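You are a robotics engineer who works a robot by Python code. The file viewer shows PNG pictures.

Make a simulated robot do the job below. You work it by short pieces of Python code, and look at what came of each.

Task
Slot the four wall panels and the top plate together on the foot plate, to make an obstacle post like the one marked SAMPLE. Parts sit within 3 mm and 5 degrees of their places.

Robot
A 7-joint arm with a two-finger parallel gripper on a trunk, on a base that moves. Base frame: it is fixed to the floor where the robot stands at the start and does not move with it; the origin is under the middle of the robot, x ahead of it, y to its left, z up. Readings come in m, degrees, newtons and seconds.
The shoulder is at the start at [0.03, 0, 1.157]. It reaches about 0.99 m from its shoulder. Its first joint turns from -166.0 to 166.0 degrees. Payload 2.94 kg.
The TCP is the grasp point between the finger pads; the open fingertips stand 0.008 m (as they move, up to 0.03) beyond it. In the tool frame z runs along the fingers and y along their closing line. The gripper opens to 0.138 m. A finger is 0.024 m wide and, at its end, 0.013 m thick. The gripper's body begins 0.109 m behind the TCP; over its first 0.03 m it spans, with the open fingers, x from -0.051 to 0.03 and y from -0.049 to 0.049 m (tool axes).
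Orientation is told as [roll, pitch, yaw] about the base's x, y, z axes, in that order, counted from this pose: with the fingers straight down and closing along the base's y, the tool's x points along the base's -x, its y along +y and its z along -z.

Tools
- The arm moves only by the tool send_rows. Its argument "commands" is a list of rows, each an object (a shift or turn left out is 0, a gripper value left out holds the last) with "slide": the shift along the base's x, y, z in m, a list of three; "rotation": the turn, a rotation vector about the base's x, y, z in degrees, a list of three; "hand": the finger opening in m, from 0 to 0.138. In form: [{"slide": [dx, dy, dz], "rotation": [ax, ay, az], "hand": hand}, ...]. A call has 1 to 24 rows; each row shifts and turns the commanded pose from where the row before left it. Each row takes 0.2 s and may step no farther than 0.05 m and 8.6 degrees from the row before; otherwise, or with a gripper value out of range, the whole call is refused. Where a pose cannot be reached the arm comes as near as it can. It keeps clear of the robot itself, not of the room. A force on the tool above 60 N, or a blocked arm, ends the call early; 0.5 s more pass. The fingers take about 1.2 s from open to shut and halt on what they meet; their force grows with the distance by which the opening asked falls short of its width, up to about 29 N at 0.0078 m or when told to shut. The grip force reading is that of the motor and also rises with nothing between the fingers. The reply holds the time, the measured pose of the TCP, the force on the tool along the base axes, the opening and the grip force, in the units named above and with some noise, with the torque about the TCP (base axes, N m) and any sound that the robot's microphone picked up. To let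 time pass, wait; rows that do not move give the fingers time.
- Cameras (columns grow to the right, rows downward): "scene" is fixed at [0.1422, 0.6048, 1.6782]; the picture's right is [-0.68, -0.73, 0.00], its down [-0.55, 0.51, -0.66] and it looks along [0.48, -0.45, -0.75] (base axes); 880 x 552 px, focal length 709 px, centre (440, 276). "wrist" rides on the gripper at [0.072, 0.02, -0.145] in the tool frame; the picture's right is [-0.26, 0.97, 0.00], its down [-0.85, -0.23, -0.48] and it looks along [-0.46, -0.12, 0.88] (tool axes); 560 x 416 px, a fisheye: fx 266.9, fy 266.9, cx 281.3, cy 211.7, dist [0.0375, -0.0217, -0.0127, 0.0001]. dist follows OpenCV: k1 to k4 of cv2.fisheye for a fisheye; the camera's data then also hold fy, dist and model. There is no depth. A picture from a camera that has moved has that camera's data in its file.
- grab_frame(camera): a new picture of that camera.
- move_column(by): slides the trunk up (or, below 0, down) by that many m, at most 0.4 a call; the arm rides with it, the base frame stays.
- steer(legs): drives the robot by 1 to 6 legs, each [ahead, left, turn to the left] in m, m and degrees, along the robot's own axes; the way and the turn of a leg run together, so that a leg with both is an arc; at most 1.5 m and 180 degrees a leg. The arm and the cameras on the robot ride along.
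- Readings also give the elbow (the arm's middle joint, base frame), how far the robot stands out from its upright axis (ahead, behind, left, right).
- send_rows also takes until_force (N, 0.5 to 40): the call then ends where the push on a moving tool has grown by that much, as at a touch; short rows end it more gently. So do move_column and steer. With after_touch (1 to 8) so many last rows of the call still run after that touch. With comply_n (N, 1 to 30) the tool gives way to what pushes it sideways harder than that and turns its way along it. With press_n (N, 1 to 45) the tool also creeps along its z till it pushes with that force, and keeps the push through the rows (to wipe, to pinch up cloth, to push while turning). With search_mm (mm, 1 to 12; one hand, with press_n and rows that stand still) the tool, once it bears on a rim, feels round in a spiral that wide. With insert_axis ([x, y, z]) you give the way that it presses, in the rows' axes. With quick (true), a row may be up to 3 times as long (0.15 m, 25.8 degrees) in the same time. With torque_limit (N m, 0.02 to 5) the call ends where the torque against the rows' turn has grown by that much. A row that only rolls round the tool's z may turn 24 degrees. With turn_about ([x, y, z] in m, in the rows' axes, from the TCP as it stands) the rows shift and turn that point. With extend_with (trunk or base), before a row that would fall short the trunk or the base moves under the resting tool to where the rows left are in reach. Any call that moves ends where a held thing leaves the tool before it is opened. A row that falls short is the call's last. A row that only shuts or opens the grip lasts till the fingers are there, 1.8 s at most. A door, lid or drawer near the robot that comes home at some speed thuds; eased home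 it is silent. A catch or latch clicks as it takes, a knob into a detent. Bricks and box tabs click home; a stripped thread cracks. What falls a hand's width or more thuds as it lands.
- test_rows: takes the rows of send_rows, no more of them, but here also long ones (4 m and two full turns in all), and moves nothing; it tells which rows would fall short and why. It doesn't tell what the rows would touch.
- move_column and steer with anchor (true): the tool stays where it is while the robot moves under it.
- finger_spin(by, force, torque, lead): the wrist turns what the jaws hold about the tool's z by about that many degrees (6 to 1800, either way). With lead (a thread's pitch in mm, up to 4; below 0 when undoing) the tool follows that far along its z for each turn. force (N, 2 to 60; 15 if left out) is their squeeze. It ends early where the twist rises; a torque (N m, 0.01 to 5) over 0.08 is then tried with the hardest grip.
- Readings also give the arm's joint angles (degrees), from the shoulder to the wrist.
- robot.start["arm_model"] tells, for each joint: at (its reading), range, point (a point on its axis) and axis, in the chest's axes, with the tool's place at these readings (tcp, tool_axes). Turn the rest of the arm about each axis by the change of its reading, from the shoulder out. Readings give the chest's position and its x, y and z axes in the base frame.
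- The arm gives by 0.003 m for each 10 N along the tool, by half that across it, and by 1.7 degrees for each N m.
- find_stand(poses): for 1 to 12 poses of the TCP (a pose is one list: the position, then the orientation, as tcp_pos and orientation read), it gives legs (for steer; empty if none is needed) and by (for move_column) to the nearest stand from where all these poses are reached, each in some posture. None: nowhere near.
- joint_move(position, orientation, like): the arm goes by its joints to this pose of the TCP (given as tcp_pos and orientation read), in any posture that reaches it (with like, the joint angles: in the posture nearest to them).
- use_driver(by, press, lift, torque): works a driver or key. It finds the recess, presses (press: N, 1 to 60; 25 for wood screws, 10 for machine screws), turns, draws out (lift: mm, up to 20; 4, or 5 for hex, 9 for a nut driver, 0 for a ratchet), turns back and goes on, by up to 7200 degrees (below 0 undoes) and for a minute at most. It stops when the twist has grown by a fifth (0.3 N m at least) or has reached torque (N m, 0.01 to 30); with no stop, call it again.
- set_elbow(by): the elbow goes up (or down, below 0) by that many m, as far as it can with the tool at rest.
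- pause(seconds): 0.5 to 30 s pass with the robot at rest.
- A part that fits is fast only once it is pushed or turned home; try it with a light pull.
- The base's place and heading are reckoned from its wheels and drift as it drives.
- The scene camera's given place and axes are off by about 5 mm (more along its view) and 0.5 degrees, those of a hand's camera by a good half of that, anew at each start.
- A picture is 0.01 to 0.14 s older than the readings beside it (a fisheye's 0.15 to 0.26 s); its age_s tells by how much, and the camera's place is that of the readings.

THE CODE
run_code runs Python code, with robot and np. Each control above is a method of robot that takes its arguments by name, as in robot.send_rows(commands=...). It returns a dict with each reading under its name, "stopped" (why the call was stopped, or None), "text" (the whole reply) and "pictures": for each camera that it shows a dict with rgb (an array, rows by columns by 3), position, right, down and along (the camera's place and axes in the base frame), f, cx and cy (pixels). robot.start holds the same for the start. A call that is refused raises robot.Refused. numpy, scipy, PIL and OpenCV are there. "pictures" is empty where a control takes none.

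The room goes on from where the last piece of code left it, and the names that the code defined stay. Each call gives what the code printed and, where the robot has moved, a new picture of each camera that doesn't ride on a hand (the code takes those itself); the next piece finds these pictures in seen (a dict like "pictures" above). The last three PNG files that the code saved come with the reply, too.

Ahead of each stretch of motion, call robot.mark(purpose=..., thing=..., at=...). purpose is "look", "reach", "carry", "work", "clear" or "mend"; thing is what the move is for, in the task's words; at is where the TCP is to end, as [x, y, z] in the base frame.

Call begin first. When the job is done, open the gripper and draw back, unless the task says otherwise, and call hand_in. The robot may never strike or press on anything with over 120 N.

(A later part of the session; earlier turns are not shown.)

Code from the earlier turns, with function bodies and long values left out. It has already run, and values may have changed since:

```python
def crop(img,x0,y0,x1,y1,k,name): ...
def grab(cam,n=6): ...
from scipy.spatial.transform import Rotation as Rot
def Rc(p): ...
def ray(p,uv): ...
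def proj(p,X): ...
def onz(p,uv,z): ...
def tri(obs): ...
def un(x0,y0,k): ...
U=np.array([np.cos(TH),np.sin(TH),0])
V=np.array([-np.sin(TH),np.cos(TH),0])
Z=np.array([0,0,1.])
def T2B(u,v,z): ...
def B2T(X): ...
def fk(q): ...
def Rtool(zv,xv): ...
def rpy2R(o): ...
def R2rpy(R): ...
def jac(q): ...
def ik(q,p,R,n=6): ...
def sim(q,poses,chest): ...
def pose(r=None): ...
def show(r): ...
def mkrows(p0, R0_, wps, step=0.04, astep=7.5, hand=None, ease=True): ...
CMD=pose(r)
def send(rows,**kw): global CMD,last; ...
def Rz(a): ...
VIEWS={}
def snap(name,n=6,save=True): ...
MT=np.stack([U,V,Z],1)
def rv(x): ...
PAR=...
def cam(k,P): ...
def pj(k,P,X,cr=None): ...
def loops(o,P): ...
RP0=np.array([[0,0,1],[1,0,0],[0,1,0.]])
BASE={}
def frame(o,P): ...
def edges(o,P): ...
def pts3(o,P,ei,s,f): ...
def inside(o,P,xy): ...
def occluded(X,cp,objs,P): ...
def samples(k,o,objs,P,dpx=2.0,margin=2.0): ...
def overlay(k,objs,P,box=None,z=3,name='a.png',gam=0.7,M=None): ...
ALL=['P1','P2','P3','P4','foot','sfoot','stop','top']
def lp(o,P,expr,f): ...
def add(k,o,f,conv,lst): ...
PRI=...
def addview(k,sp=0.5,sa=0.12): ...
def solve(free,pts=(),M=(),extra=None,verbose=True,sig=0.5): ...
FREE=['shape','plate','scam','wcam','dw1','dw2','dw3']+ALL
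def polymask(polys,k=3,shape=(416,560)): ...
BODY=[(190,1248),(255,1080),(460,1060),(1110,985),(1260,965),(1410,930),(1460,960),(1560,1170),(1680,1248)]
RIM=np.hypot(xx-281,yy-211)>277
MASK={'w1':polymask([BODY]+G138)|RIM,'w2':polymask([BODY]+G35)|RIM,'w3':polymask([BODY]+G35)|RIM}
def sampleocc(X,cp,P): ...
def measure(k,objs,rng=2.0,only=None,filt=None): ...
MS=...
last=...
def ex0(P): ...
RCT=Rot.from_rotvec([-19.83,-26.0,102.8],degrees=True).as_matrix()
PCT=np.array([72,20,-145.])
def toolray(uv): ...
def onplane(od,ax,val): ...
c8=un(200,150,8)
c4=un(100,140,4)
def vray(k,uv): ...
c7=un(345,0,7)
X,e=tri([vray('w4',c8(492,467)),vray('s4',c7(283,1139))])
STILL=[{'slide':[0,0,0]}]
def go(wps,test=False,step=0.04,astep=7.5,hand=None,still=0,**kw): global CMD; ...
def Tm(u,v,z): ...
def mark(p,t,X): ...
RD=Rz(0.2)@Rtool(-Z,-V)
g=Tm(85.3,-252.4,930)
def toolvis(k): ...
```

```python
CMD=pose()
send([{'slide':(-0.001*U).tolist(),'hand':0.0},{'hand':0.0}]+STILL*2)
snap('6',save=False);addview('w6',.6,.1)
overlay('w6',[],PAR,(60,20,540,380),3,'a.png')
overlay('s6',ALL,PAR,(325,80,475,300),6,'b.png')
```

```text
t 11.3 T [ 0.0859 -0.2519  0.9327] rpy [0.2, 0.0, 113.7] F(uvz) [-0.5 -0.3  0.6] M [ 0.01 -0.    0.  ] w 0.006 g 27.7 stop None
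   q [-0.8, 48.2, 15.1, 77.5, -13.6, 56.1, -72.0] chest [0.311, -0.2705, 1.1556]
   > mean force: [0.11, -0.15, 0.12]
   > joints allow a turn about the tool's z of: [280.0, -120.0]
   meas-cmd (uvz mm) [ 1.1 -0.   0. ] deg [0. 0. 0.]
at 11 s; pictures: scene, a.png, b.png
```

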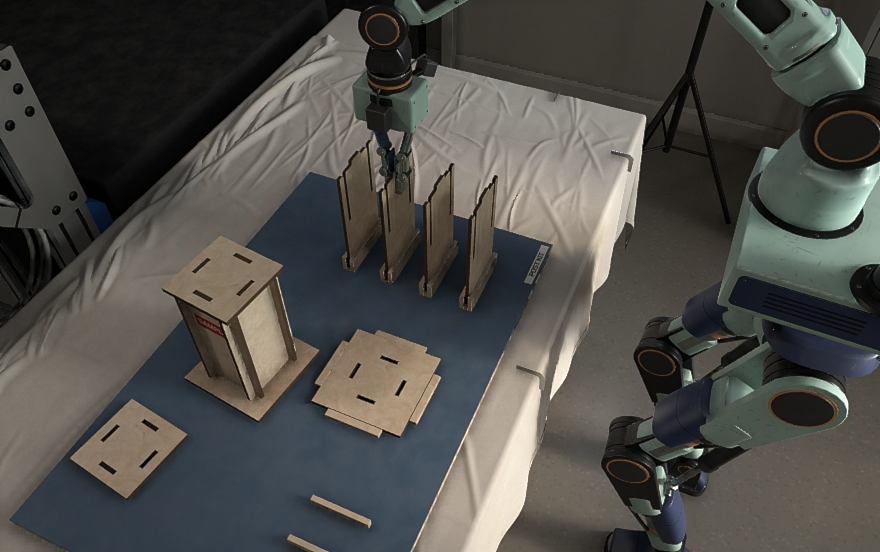

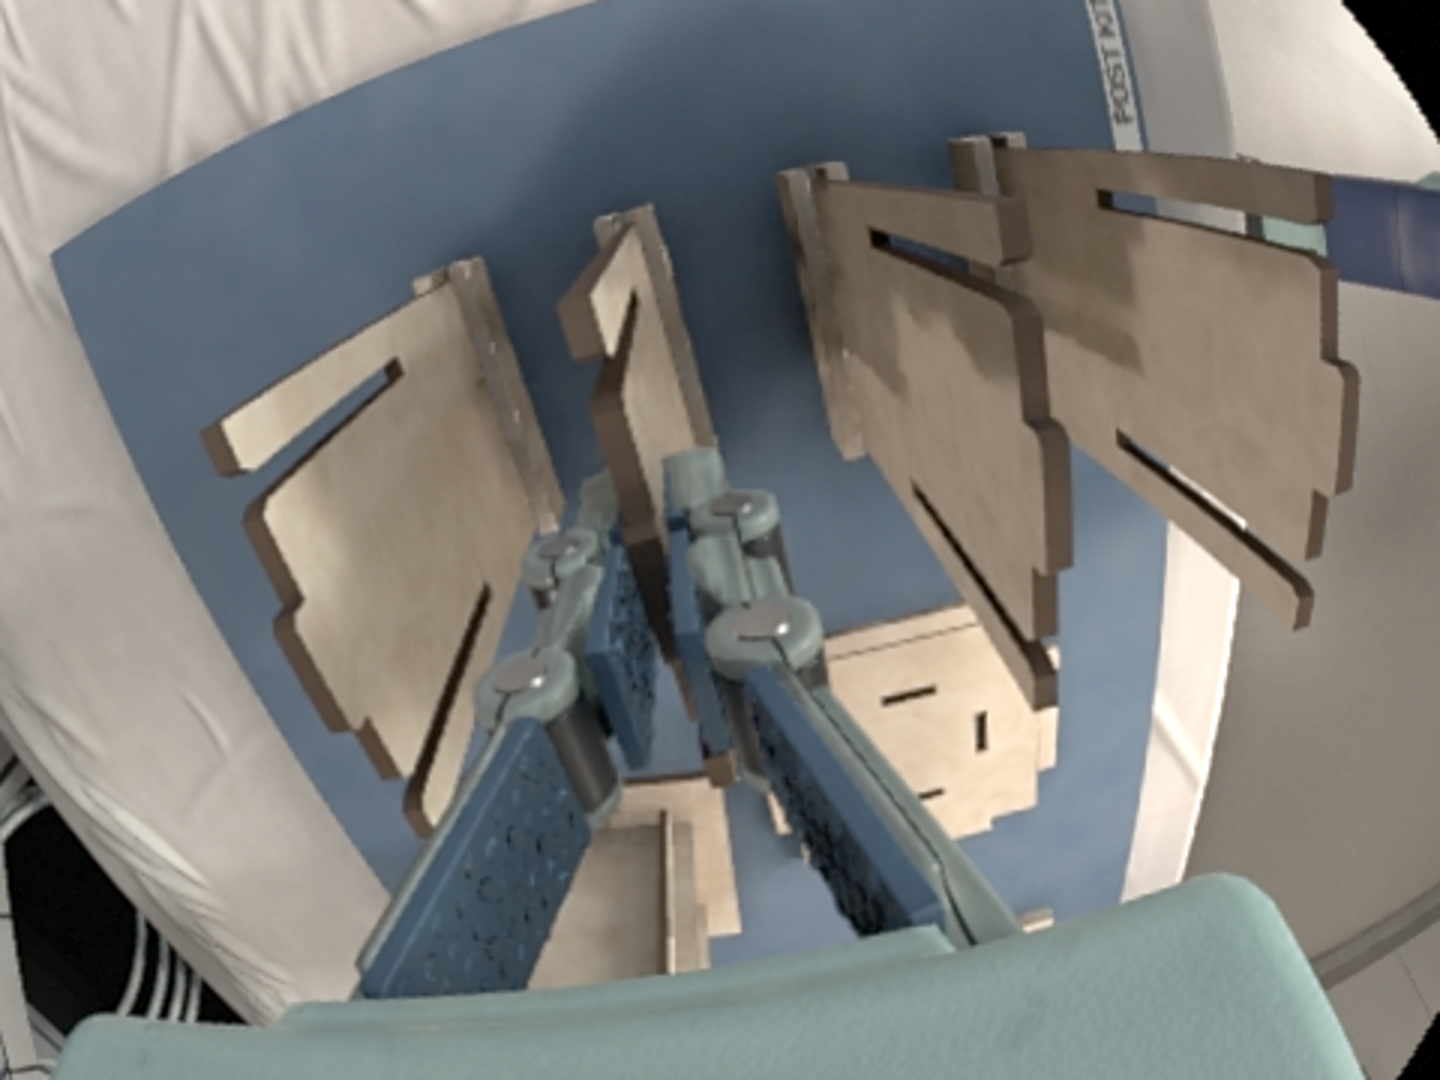

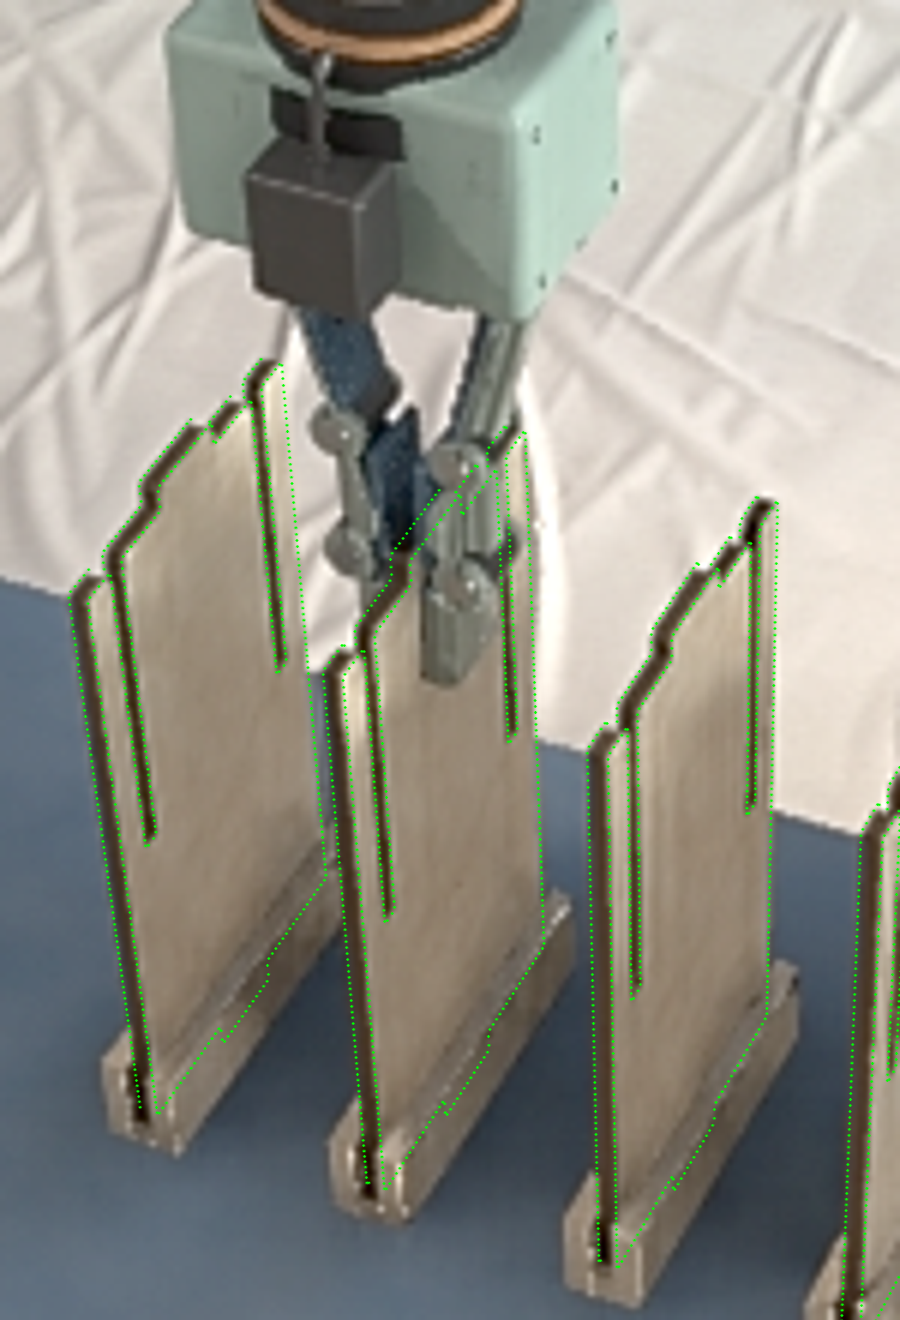

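```python
mark('carry','wall panel',Tm(-34.7,-2.5,931.5))
go([(Tm(85.9,-251.9,982),RD),(Tm(80,-125,982),RD),(Tm(-25,-15,972),RD),(Tm(-34.7,-2.5,953),RD)],step=0.03,still=3)
snap('7',save=False);addview('w7',1,.1)
overlay('w7',[],PAR,(160,30,440,300),5,'a.png')
overlay('s7',[],PAR,(300,200,460,440),5,'b.png')
```

```text
t 12.6 T [ 0.0854 -0.2196  0.9818] rpy [0.2, 0.0, 113.7] F(uvz) [-0.7  0.1  0.6] M [-0.    0.02  0.02] w 0.0 g 23.2 stop stopped in row 4: the held thing left the tool; the commanded pose is now the measured one
   q [-3.7, 45.1, 16.0, 74.4, -12.9, 62.4, -69.4] chest [0.3111, -0.2709, 1.1556]
   > joints allow a turn about the tool's z of: [280.0, -120.0]
   > stopped in row 4: the held thing left the tool; the commanded pose is now the measured one
   meas-cmd (uvz mm) [ 120.1 -217.1   28.8] deg [-0.   0.2 -0. ]
at 13 s; pictures: scene, a.png, b.png
```

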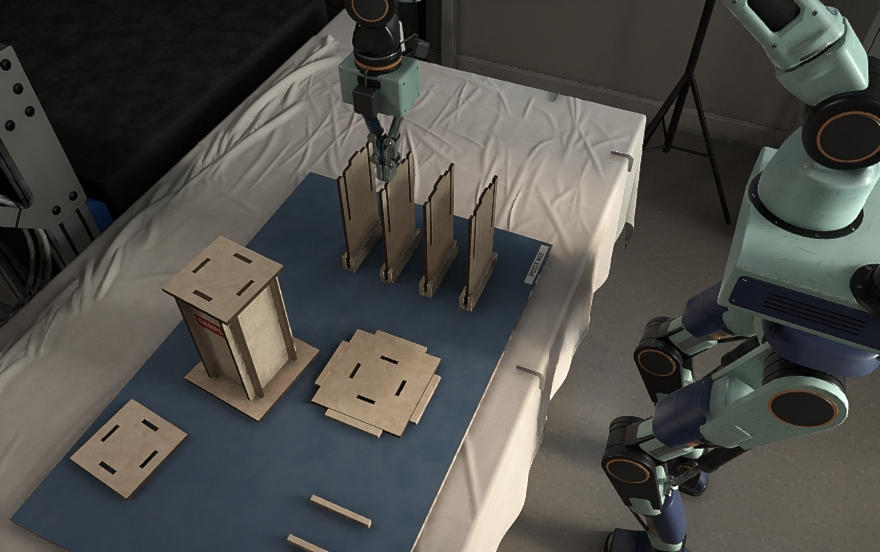

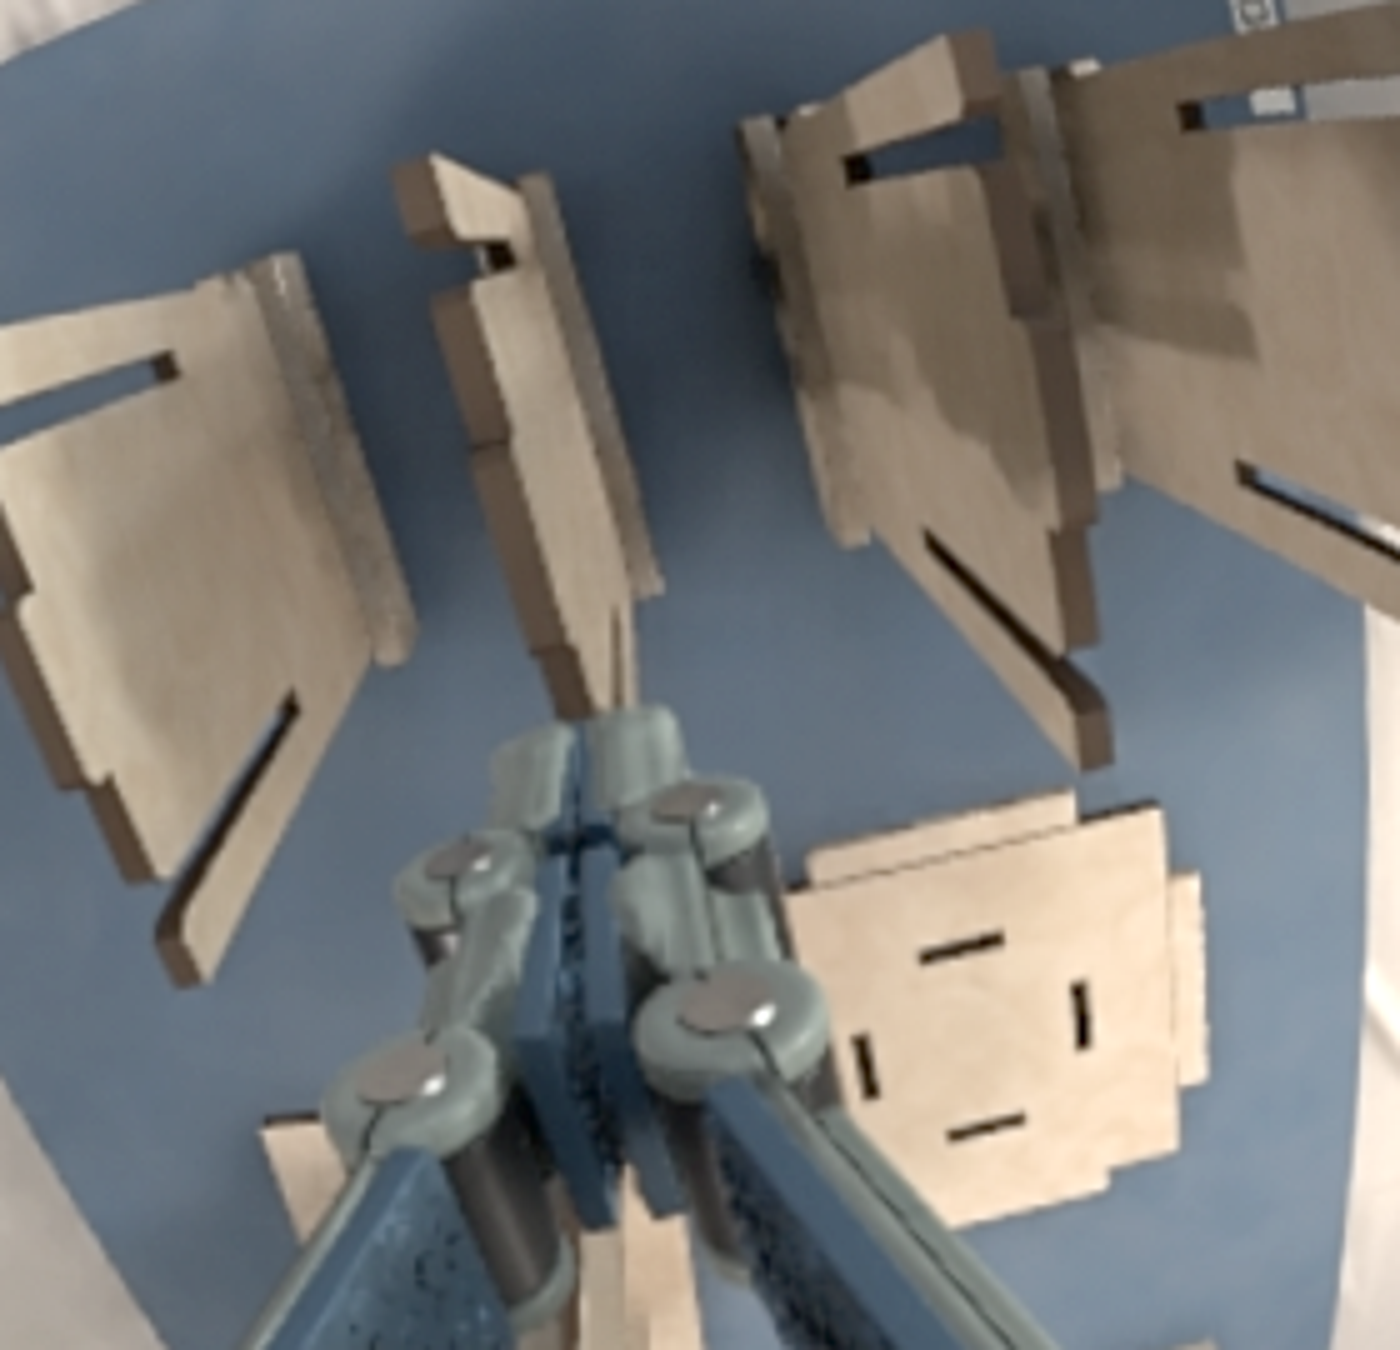

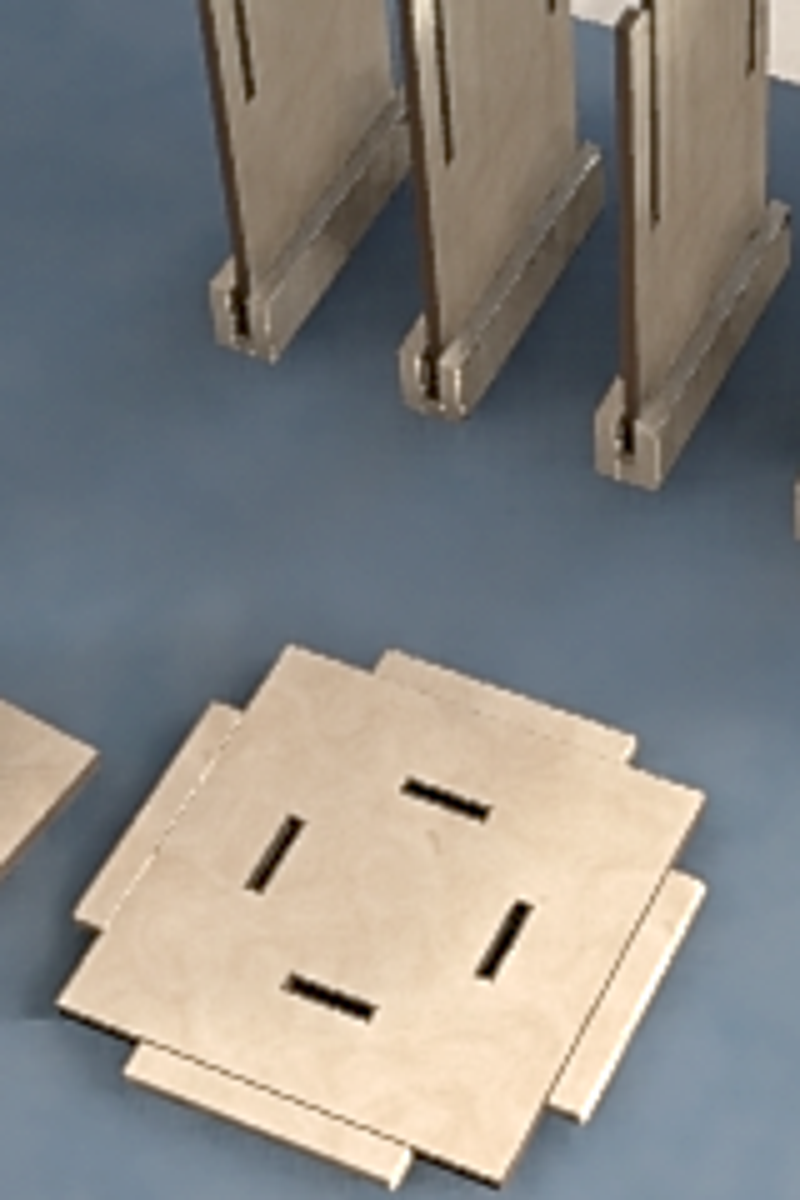

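```python
print(last['text'])
G6=[[(540,1060),(545,1020),(680,790),(655,760),(680,715),(715,705),(720,665),(700,615),(745,585),(760,540),(790,530),(800,590),(840,700),(825,830),(795,830),(800,865),(770,890),(705,1060)],[(845,510),(900,505),(905,545),(955,555),(970,655),(1000,675),(1008,750),(1200,995),(1040,1000),(950,850),(880,820),(850,700)]]
M6=polymask([BODY]+G6)|RIM
MASK['w6']=M6;MASK['w7']=M6|polymask([[(760,520),(900,505),(900,840),(800,840)]])
for k,only in(('w6',['P1','P2','P4','foot','sfoot']),('w7',['P1','P2','P4','foot','sfoot'])):
    for rg in(3,2,1.5):
        MS[k]=measure(k,ALL,rg,only=only);solve(['d'+k],M=MS[k],verbose=rg==1.5)
    print(toolvis(k)[0])
    keep=PAR['P3'].copy();pr=PRI['P3'];PRI['P3']=(keep,np.array([5,5,5,2,2,2.]))
    for rg in(3,2,1.5):
        m=measure(k,ALL,rg,only=['P3'])+measure('s'+k[1:],ALL,rg,only=['P3'],filt=lambda o,X,*a:X[:,2]<890);solve(['P3'],M=m,verbose=rg==1.5)
    print('before',keep.round(2));PAR['P3']=keep;PRI['P3']=pr
overlay('w5',[],PAR,(180,50,420,140),7,'a.png')
overlay('w2',[],PAR,(310,115,400,190),12,'b.png')
overlay('s0',[],PAR,(405,240,505,320),12,'c.png')
```

```text
time: 12.6
tcp_pos: [0.8241, 0.0931, 0.9818]
orientation: [0.2, 0.0, 113.7]
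force: [-0.7, -0.2, 0.6]
moment: [-0.01, 0.02, 0.02]
gripper_width: 0.0
grasp_force: 23.2
joint angles: [-3.7, 45.1, 16.0, 74.4, -12.9, 62.4, -69.4]
elbow: [0.583, -0.1274, 1.3882]
joints allow a turn about the tool's z of: [280.0, -120.0]
trunk travel left (down, up): [-0.377, 0.077]
robot x, y, heading: [0.3143, -0.2706, 22.5]
stands out: [0.661, 0.283, 0.283, 0.283]
chest position: [0.3111, -0.2709, 1.1556]
chest axes: [[0.9214, 0.3887, 0.0001], [-0.3887, 0.9214, 0.0004], [0.0001, -0.0004, 1.0]]
stopped in row 4: the held thing left the tool; the commanded pose is now the measured one
dw6 [ 1.35 -0.45 -0.18  0.02  0.04 -0.09] +- [0.09 0.08 0.05 0.02 0.03 0.02]
cost 73.18792072222263 1229
[  86.3562 -251.2157  931.7047]
P3 [  86.07 -251.95  844.32   -0.01    0.11    0.11] +- [0.1  0.15 0.81 0.15 0.08 0.11]
cost 13.157511897858676 185
before [  85.8  -251.97  843.99   -0.07   -0.04    0.17]
dw7 [ 0.9  -0.26 -1.55 -0.11  0.05  0.03] +- [0.13 0.11 0.06 0.02 0.03 0.02]
cost 70.66176780560909 870
[  83.9895 -217.3974  981.8164]
P3 [  85.84 -252.02  844.61   -0.21    0.12    0.14] +- [0.1  0.17 0.96 0.18 0.08 0.08]
cost 20.790859082223758 220
before [  85.8  -251.97  843.99   -0.07   -0.04    0.17]
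at 13 s; pictures: a.png, b.png, c.png
```

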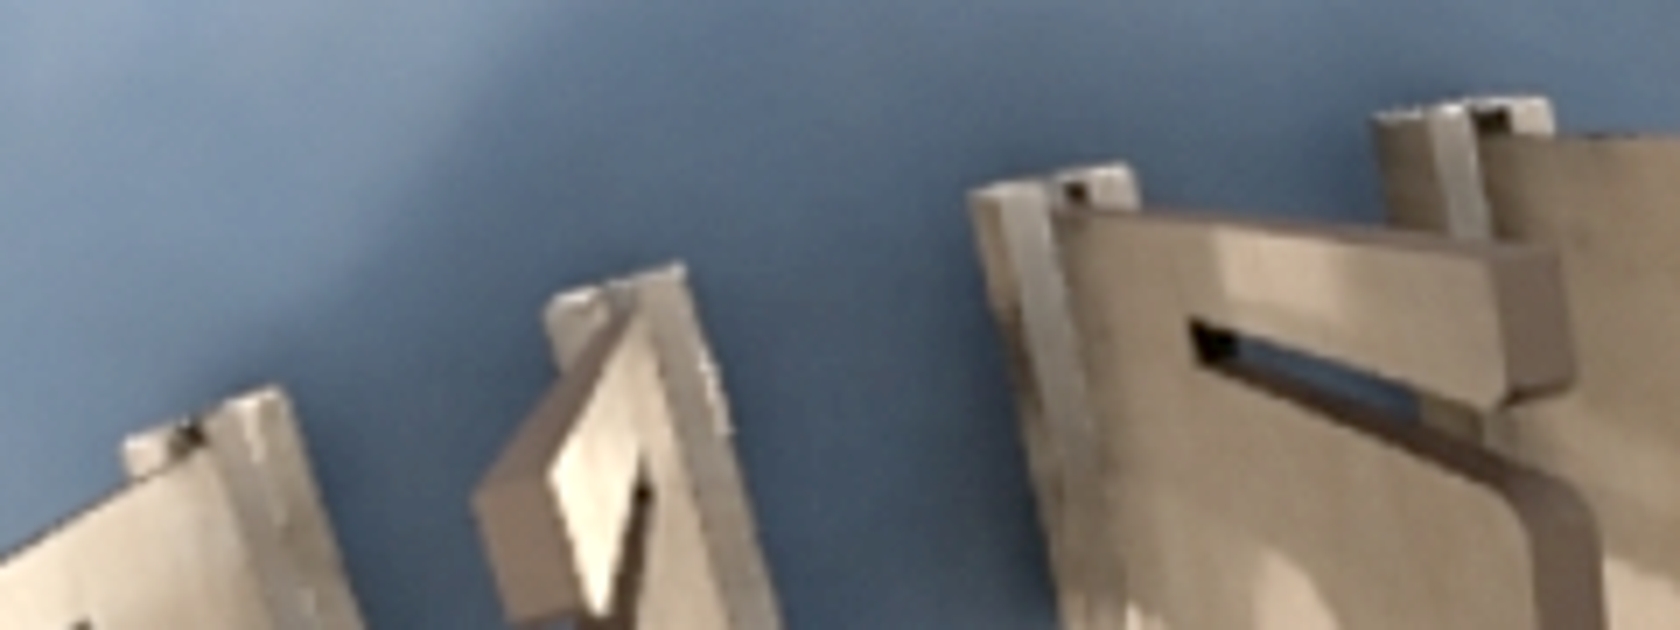

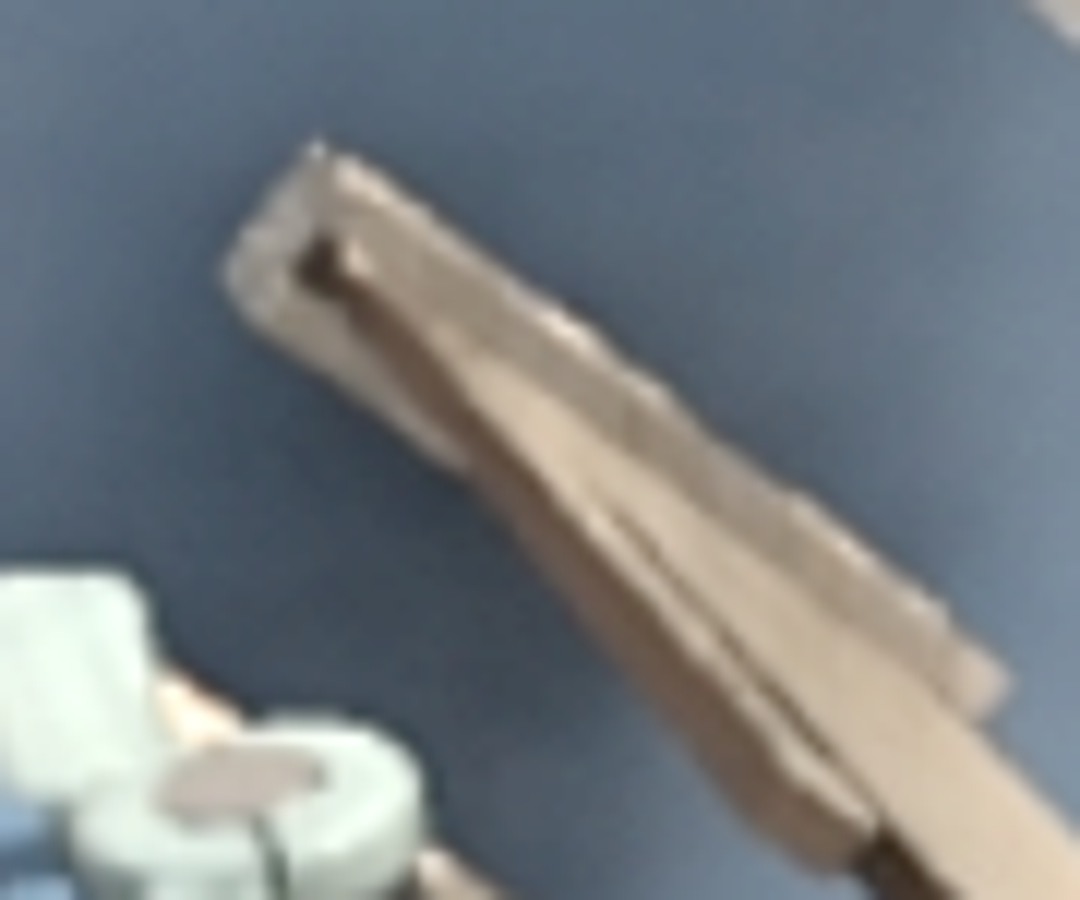

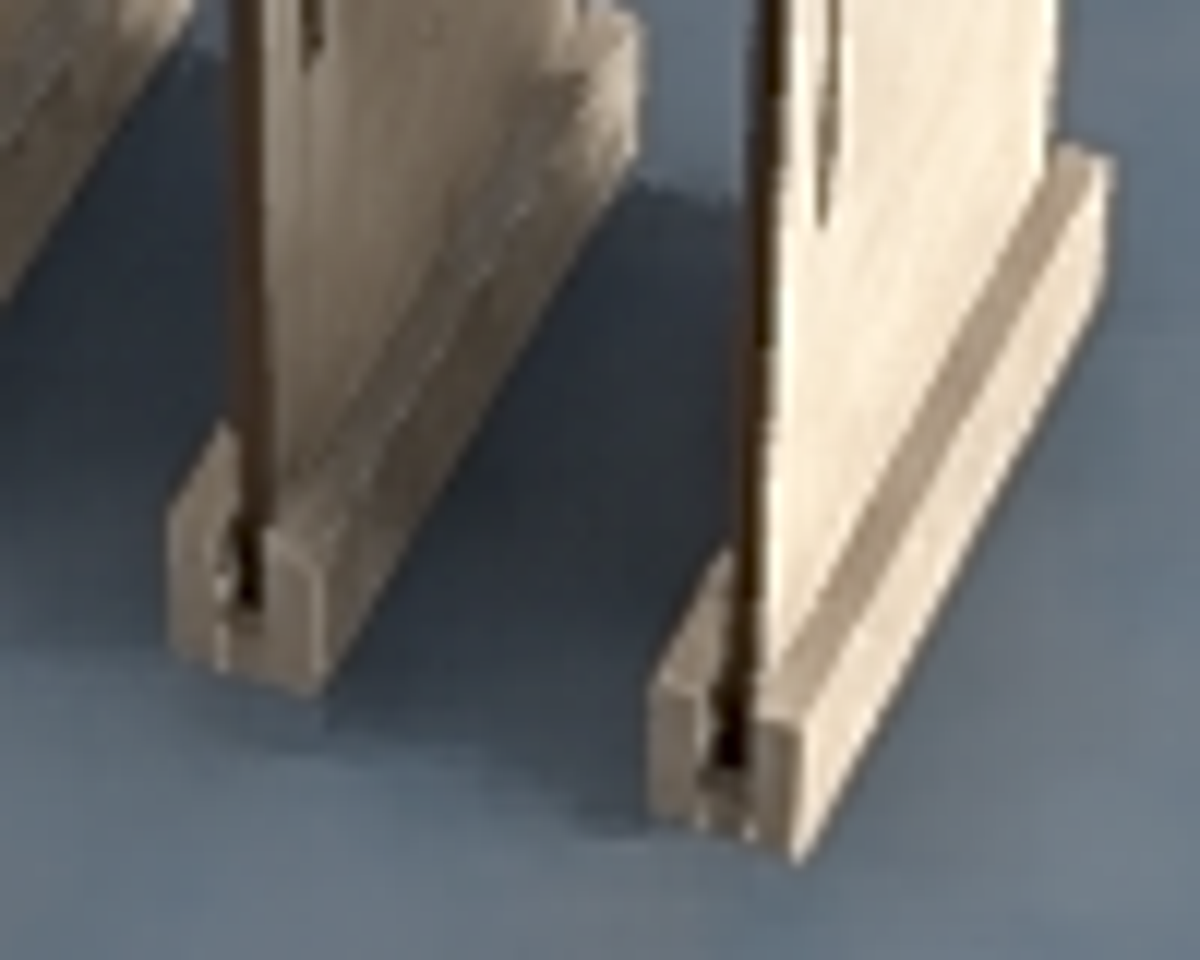

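```python
g=Tm(84.6,-252.4,928)
mark('mend','wall panel',g)
CMD=pose()
rows=mkrows(*CMD,[(Tm(85,-248,978),RD),(g,RD)],step=0.018,hand=0.028)
send(rows+STILL+[{'hand':0.0}]+STILL*3)
snap('8',save=False);addview('w8',1,.1);MASK['w8']=M6
CMD=pose()
send([{'slide':[0,0,0.003],'hand':0.0}]*2+STILL*3,until_force=12)
snap('9',save=False);addview('w9',1,.1);MASK['w9']=M6
def locate(k,only,objs=None,rngs=(3,2,1.5),**kw):
    for rg in rngs:
        MS[k]=measure(k,objs or ALL,rg,only=only,**kw);solve(['d'+k],M=MS[k],verbose=False)
    p,R=toolvis(k);pm,Rm=pose(VIEWS[k]['r'])
    print(k,'d',PAR['d'+k].round(2),'tcp vis',p.round(2),'vis-read',(p-B2T(pm)*1000).round(2),Rot.from_matrix(R@(MT.T@Rm).T).as_rotvec(degrees=True).round(2),'med',np.median(np.abs(np.concatenate([m['d'] for m in MS[k]]))).round(2))
for k in('w8','w9'):
    locate(k,['P1','P2','P4','foot','sfoot'])
    keep=PAR['P3'].copy();pr=PRI['P3'];PRI['P3']=(keep,np.array([5,5,5,2,2,2.]))
    for rg in(3,2,1.5):
        m=measure(k,ALL,rg,only=['P3'])+measure('s'+k[1:],ALL,rg,only=['P3'],filt=lambda o,X,*a:X[:,2]<890);solve(['P3'],M=m,verbose=rg==1.5)
    PAR['P3']=keep;PRI['P3']=pr
overlay('w9',ALL,PAR,(200,70,360,290),6,'a.png')
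```

```text
t 15.5 T [ 0.0832 -0.2519  0.9277] rpy [0.2, 0.0, 113.7] F(uvz) [1.  0.1 1.1] M [-0.04 -0.02  0.05] w 0.0062 g 28.2 stop None
   q [-0.8, 48.3, 15.1, 78.2, -13.8, 55.4, -71.7] chest [0.3111, -0.2705, 1.1556]
   > mean force: [0.19, -0.16, 0.22]
   > joints allow a turn about the tool's z of: [280.0, -120.0]
   meas-cmd (uvz mm) [-1.4  0.5 -0.3] deg [-0.   0.2 -0. ]
t 16.7 T [ 0.0839 -0.2512  0.9338] rpy [0.3, 0.0, 113.6] F(uvz) [-0.2 -0.1 -0.9] M [ 0.    0.   -0.01] w 0.0062 g 27.5 stop None
   q [-0.7, 47.8, 15.3, 78.0, -13.7, 56.2, -71.8] chest [0.3111, -0.2705, 1.1556]
   > mean force: [0.02, 0.12, -0.67]
   > joints allow a turn about the tool's z of: [280.0, -120.0]
   meas-cmd (uvz mm) [0.7 0.7 0.1] deg [-0.   0.1 -0.1]
w8 d [ 1.24 -0.65 -0.54  0.01  0.01 -0.05] tcp vis [  83.84 -250.87  927.56] vis-read [ 0.67  0.98 -0.14] [-0.04 -0.09 -0.08] med 0.16
P3 [  84.46 -251.87  844.12   -0.02   -0.67    0.  ] +- [0.1  0.15 0.86 0.15 0.08 0.09]
cost 14.299719019946684 188
w9 d [ 0.78  0.26  1.76 -0.01 -0.01  0.07] tcp vis [  83.98 -250.79  934.26] vis-read [0.08 0.4  0.46] [-0.03 -0.13  0.01] med 0.16
P3 [  84.48 -251.68  850.44    0.     -0.58    0.01] +- [0.1  0.15 0.86 0.15 0.08 0.09]
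cost 14.302180126800968 180
at 17 s; pictures: scene, a.png
```

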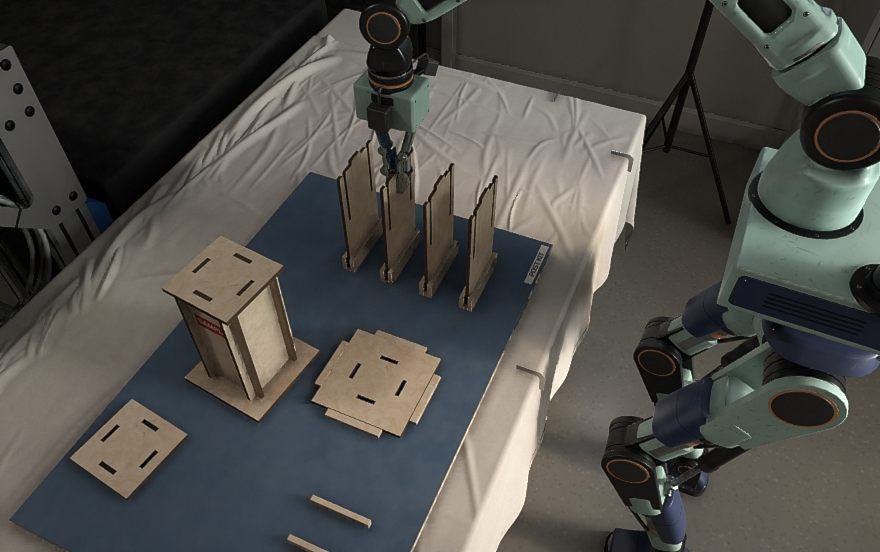

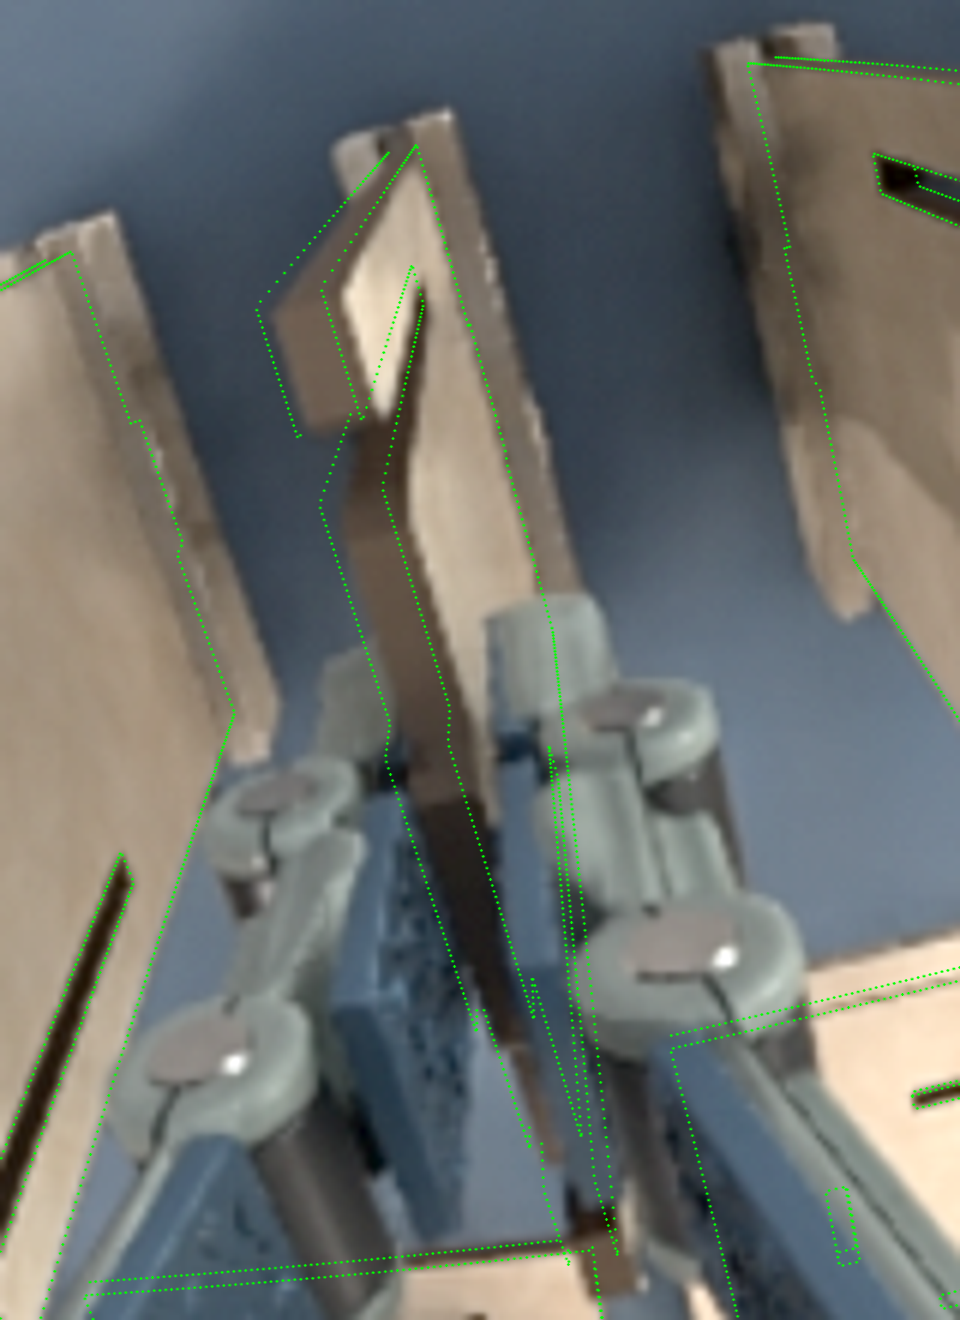

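```python
mark('carry','wall panel',Tm(-34.7,-2.5,927))
CMD=pose()
send([{'slide':(0.0003*U+0.008*Z).tolist(),'hand':0.0}]*4+[{'slide':[0,0,0],'hand':0.0}]*2,until_force=8)
snap('10',save=False);addview('w10',1,.1);MASK['w10']=M6
locate('w10',['P1','P2','P4','foot','sfoot'])
def held(name,k,init,objs,rngs=(3,2,1.5),zmax=None,base=None,sd=(5,5,5,2,2,2.),sfilt=None):
    PAR[name]=np.array(init,float);PRI[name]=(PAR[name].copy(),np.array(sd))
    if base is not None: BASE[name]=base
    for rg in rngs:
        m=measure('w'+k,objs+[name],rg,only=[name])+measure('s'+k,objs+[name],rg,only=[name],filt=sfilt or (lambda o,X,*a:X[:,2]<PAR[name][2]+45))
        solve([name],M=m,verbose=rg==rngs[-1])
    p,R=toolvis('w'+k);po,Ro=frame(name,PAR)
    print('in tool',(R.T@(po-p)).round(2),(R.T@Ro).round(4).tolist())
    return m
O3=['P1','P2','P4','foot','sfoot','stop','top']
m=held('PA','10',[85,-251.7,882.5,0,-.3,0],O3)
overlay('w10',O3+['PA'],PAR,(200,70,360,290),6,'a.png',M=m)
overlay('s10',O3+['PA'],PAR,(345,100,455,300),6,'b.png',M=m)
```

```text
t 18.5 T [ 0.0849 -0.2518  0.9676] rpy [0.3, 0.0, 113.7] F(uvz) [-0.3  0.9 -0.7] M [ 0.    0.03 -0.02] w 0.0062 g 28.2 stop None
   q [-0.5, 45.4, 15.8, 76.6, -13.1, 60.0, -72.3] chest [0.3111, -0.2704, 1.1556]
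   > mean force: [0.23, 0.31, -1.21]
   > joints allow a turn about the tool's z of: [280.0, -120.0]
   meas-cmd (uvz mm) [-0.2 -0.7  1.8] deg [-0.   0.   0.1]
w10 d [2.01 0.16 0.47 0.01 0.06 0.02] tcp vis [  84.83 -250.97  966.45] vis-read [-0.09  0.88 -1.15] [-0.04 -0.13 -0.08] med 0.15
PA [  85.36 -251.85  882.7    -0.04   -0.56   -0.02] +- [0.07 0.13 0.51 0.11 0.04 0.08]
cost 31.823837232883168 276
in tool [ 0.82 -0.78 83.75] [[-1.0, -0.0, 0.0025], [-0.0025, 0.0128, -0.9999], [-0.0, -0.9999, -0.0128]]
at 19 s; pictures: scene, a.png, b.png
```

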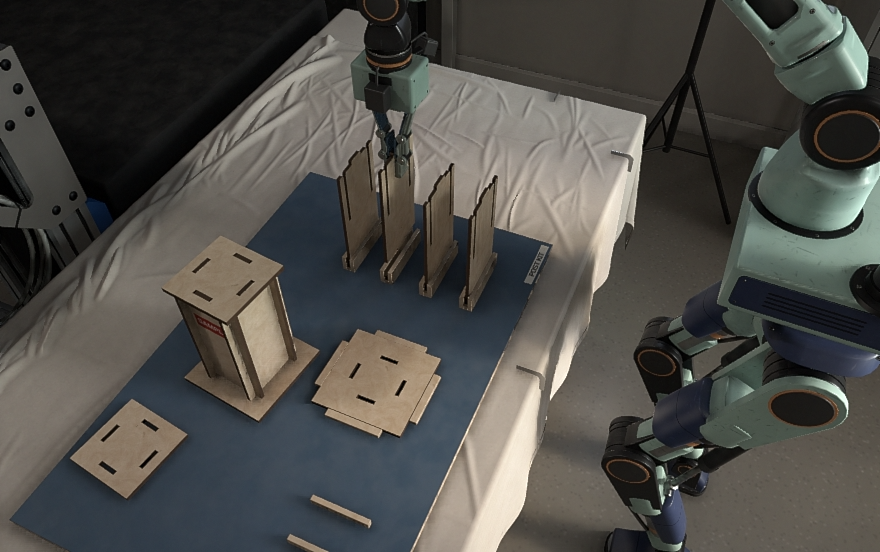

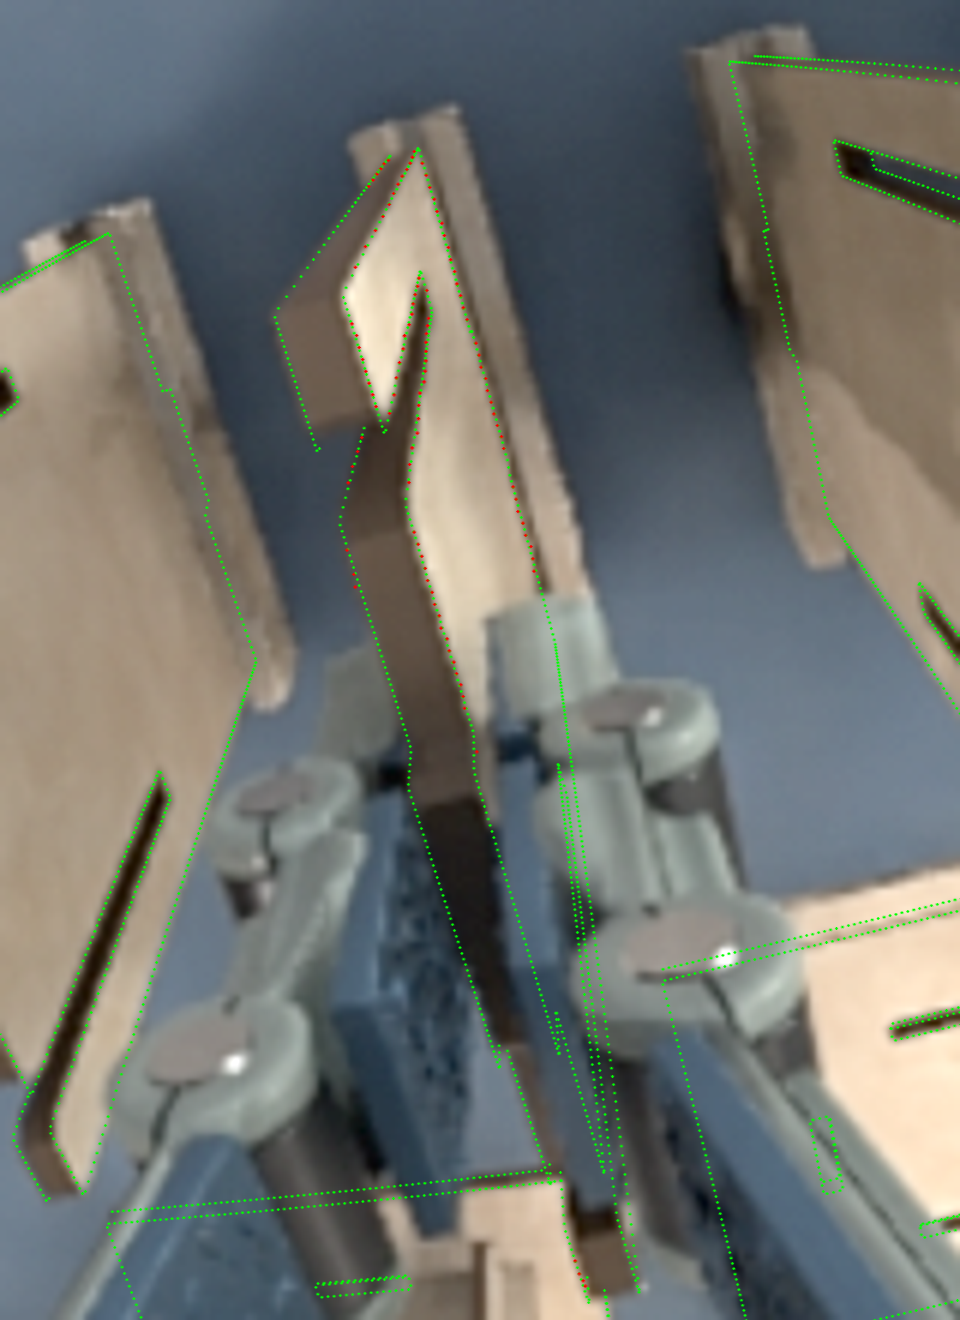

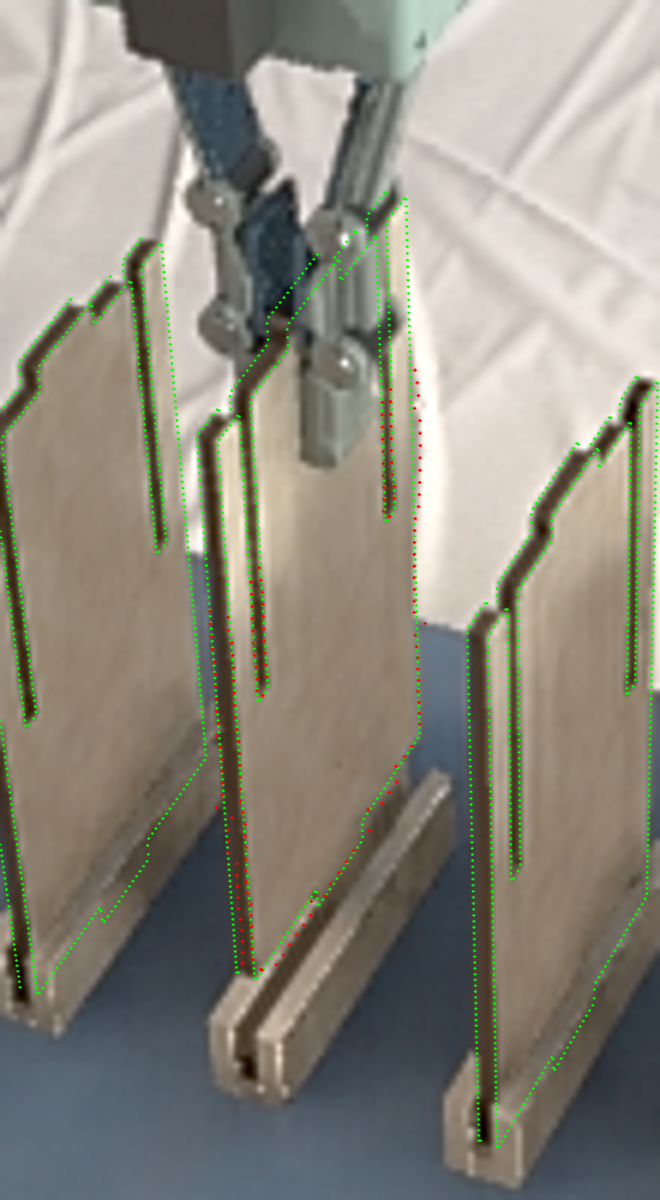

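```python
def Rt(a,b,c): return MT@rv([a,b,c])@MT.T
RA=Rt(0.04,0.56,0.2)@pose()[1]
go([(Tm(85,-225,976),RA),(Tm(78,-130,974),RA),(Tm(-22,-18,957),RA),(Tm(-34.7,-2.6,944),RA)],step=0.022,still=3,hand=0.0)
def look(k,only,objs,mask=None,**kw):
    snap(k,save=False);addview('w'+k,1.2,.1);MASK['w'+k]=M6 if mask is None else mask
def intool(name,k):
    p,R=toolvis('w'+k);po,Ro=frame(name,PAR);return R.T@(po-p),R.T@Ro
def predict(k,rel,base=RP0):
    p,R=toolvis('w'+k);return np.r_[p+R@rel[0],Rot.from_matrix(R@rel[1]@base.T).as_rotvec(degrees=True)]
REL=intool('PA','10')
snap('11',save=False);addview('w11',1.2,.1);MASK['w11']=M6
PAR['PA']=predict('11',REL)
overlay('w11',O3+['PA'],PAR,(130,0,400,250),5,'a.png')
overlay('s11',O3+['PA'],PAR,(300,220,460,440),5,'b.png')
```

```text
t 22.2 T [-0.0357 -0.0017  0.9418] rpy [0.7, -0.1, 114.0] F(uvz) [-1.   0.7 -1.6] M [0.02 0.01 0.01] w 0.0062 g 27.8 stop None
   q [-26.4, 45.7, 17.0, 80.8, -14.0, 56.0, -44.6] chest [0.3111, -0.2704, 1.1556]
   > mean force: [0.22, -0.05, -1.03]
   > joints allow a turn about the tool's z of: [260.0, -150.0]
   meas-cmd (uvz mm) [-1.   0.9 -2.2] deg [ 0.06 -0.16  0.1 ]
at 22 s; pictures: scene, a.png, b.png
```

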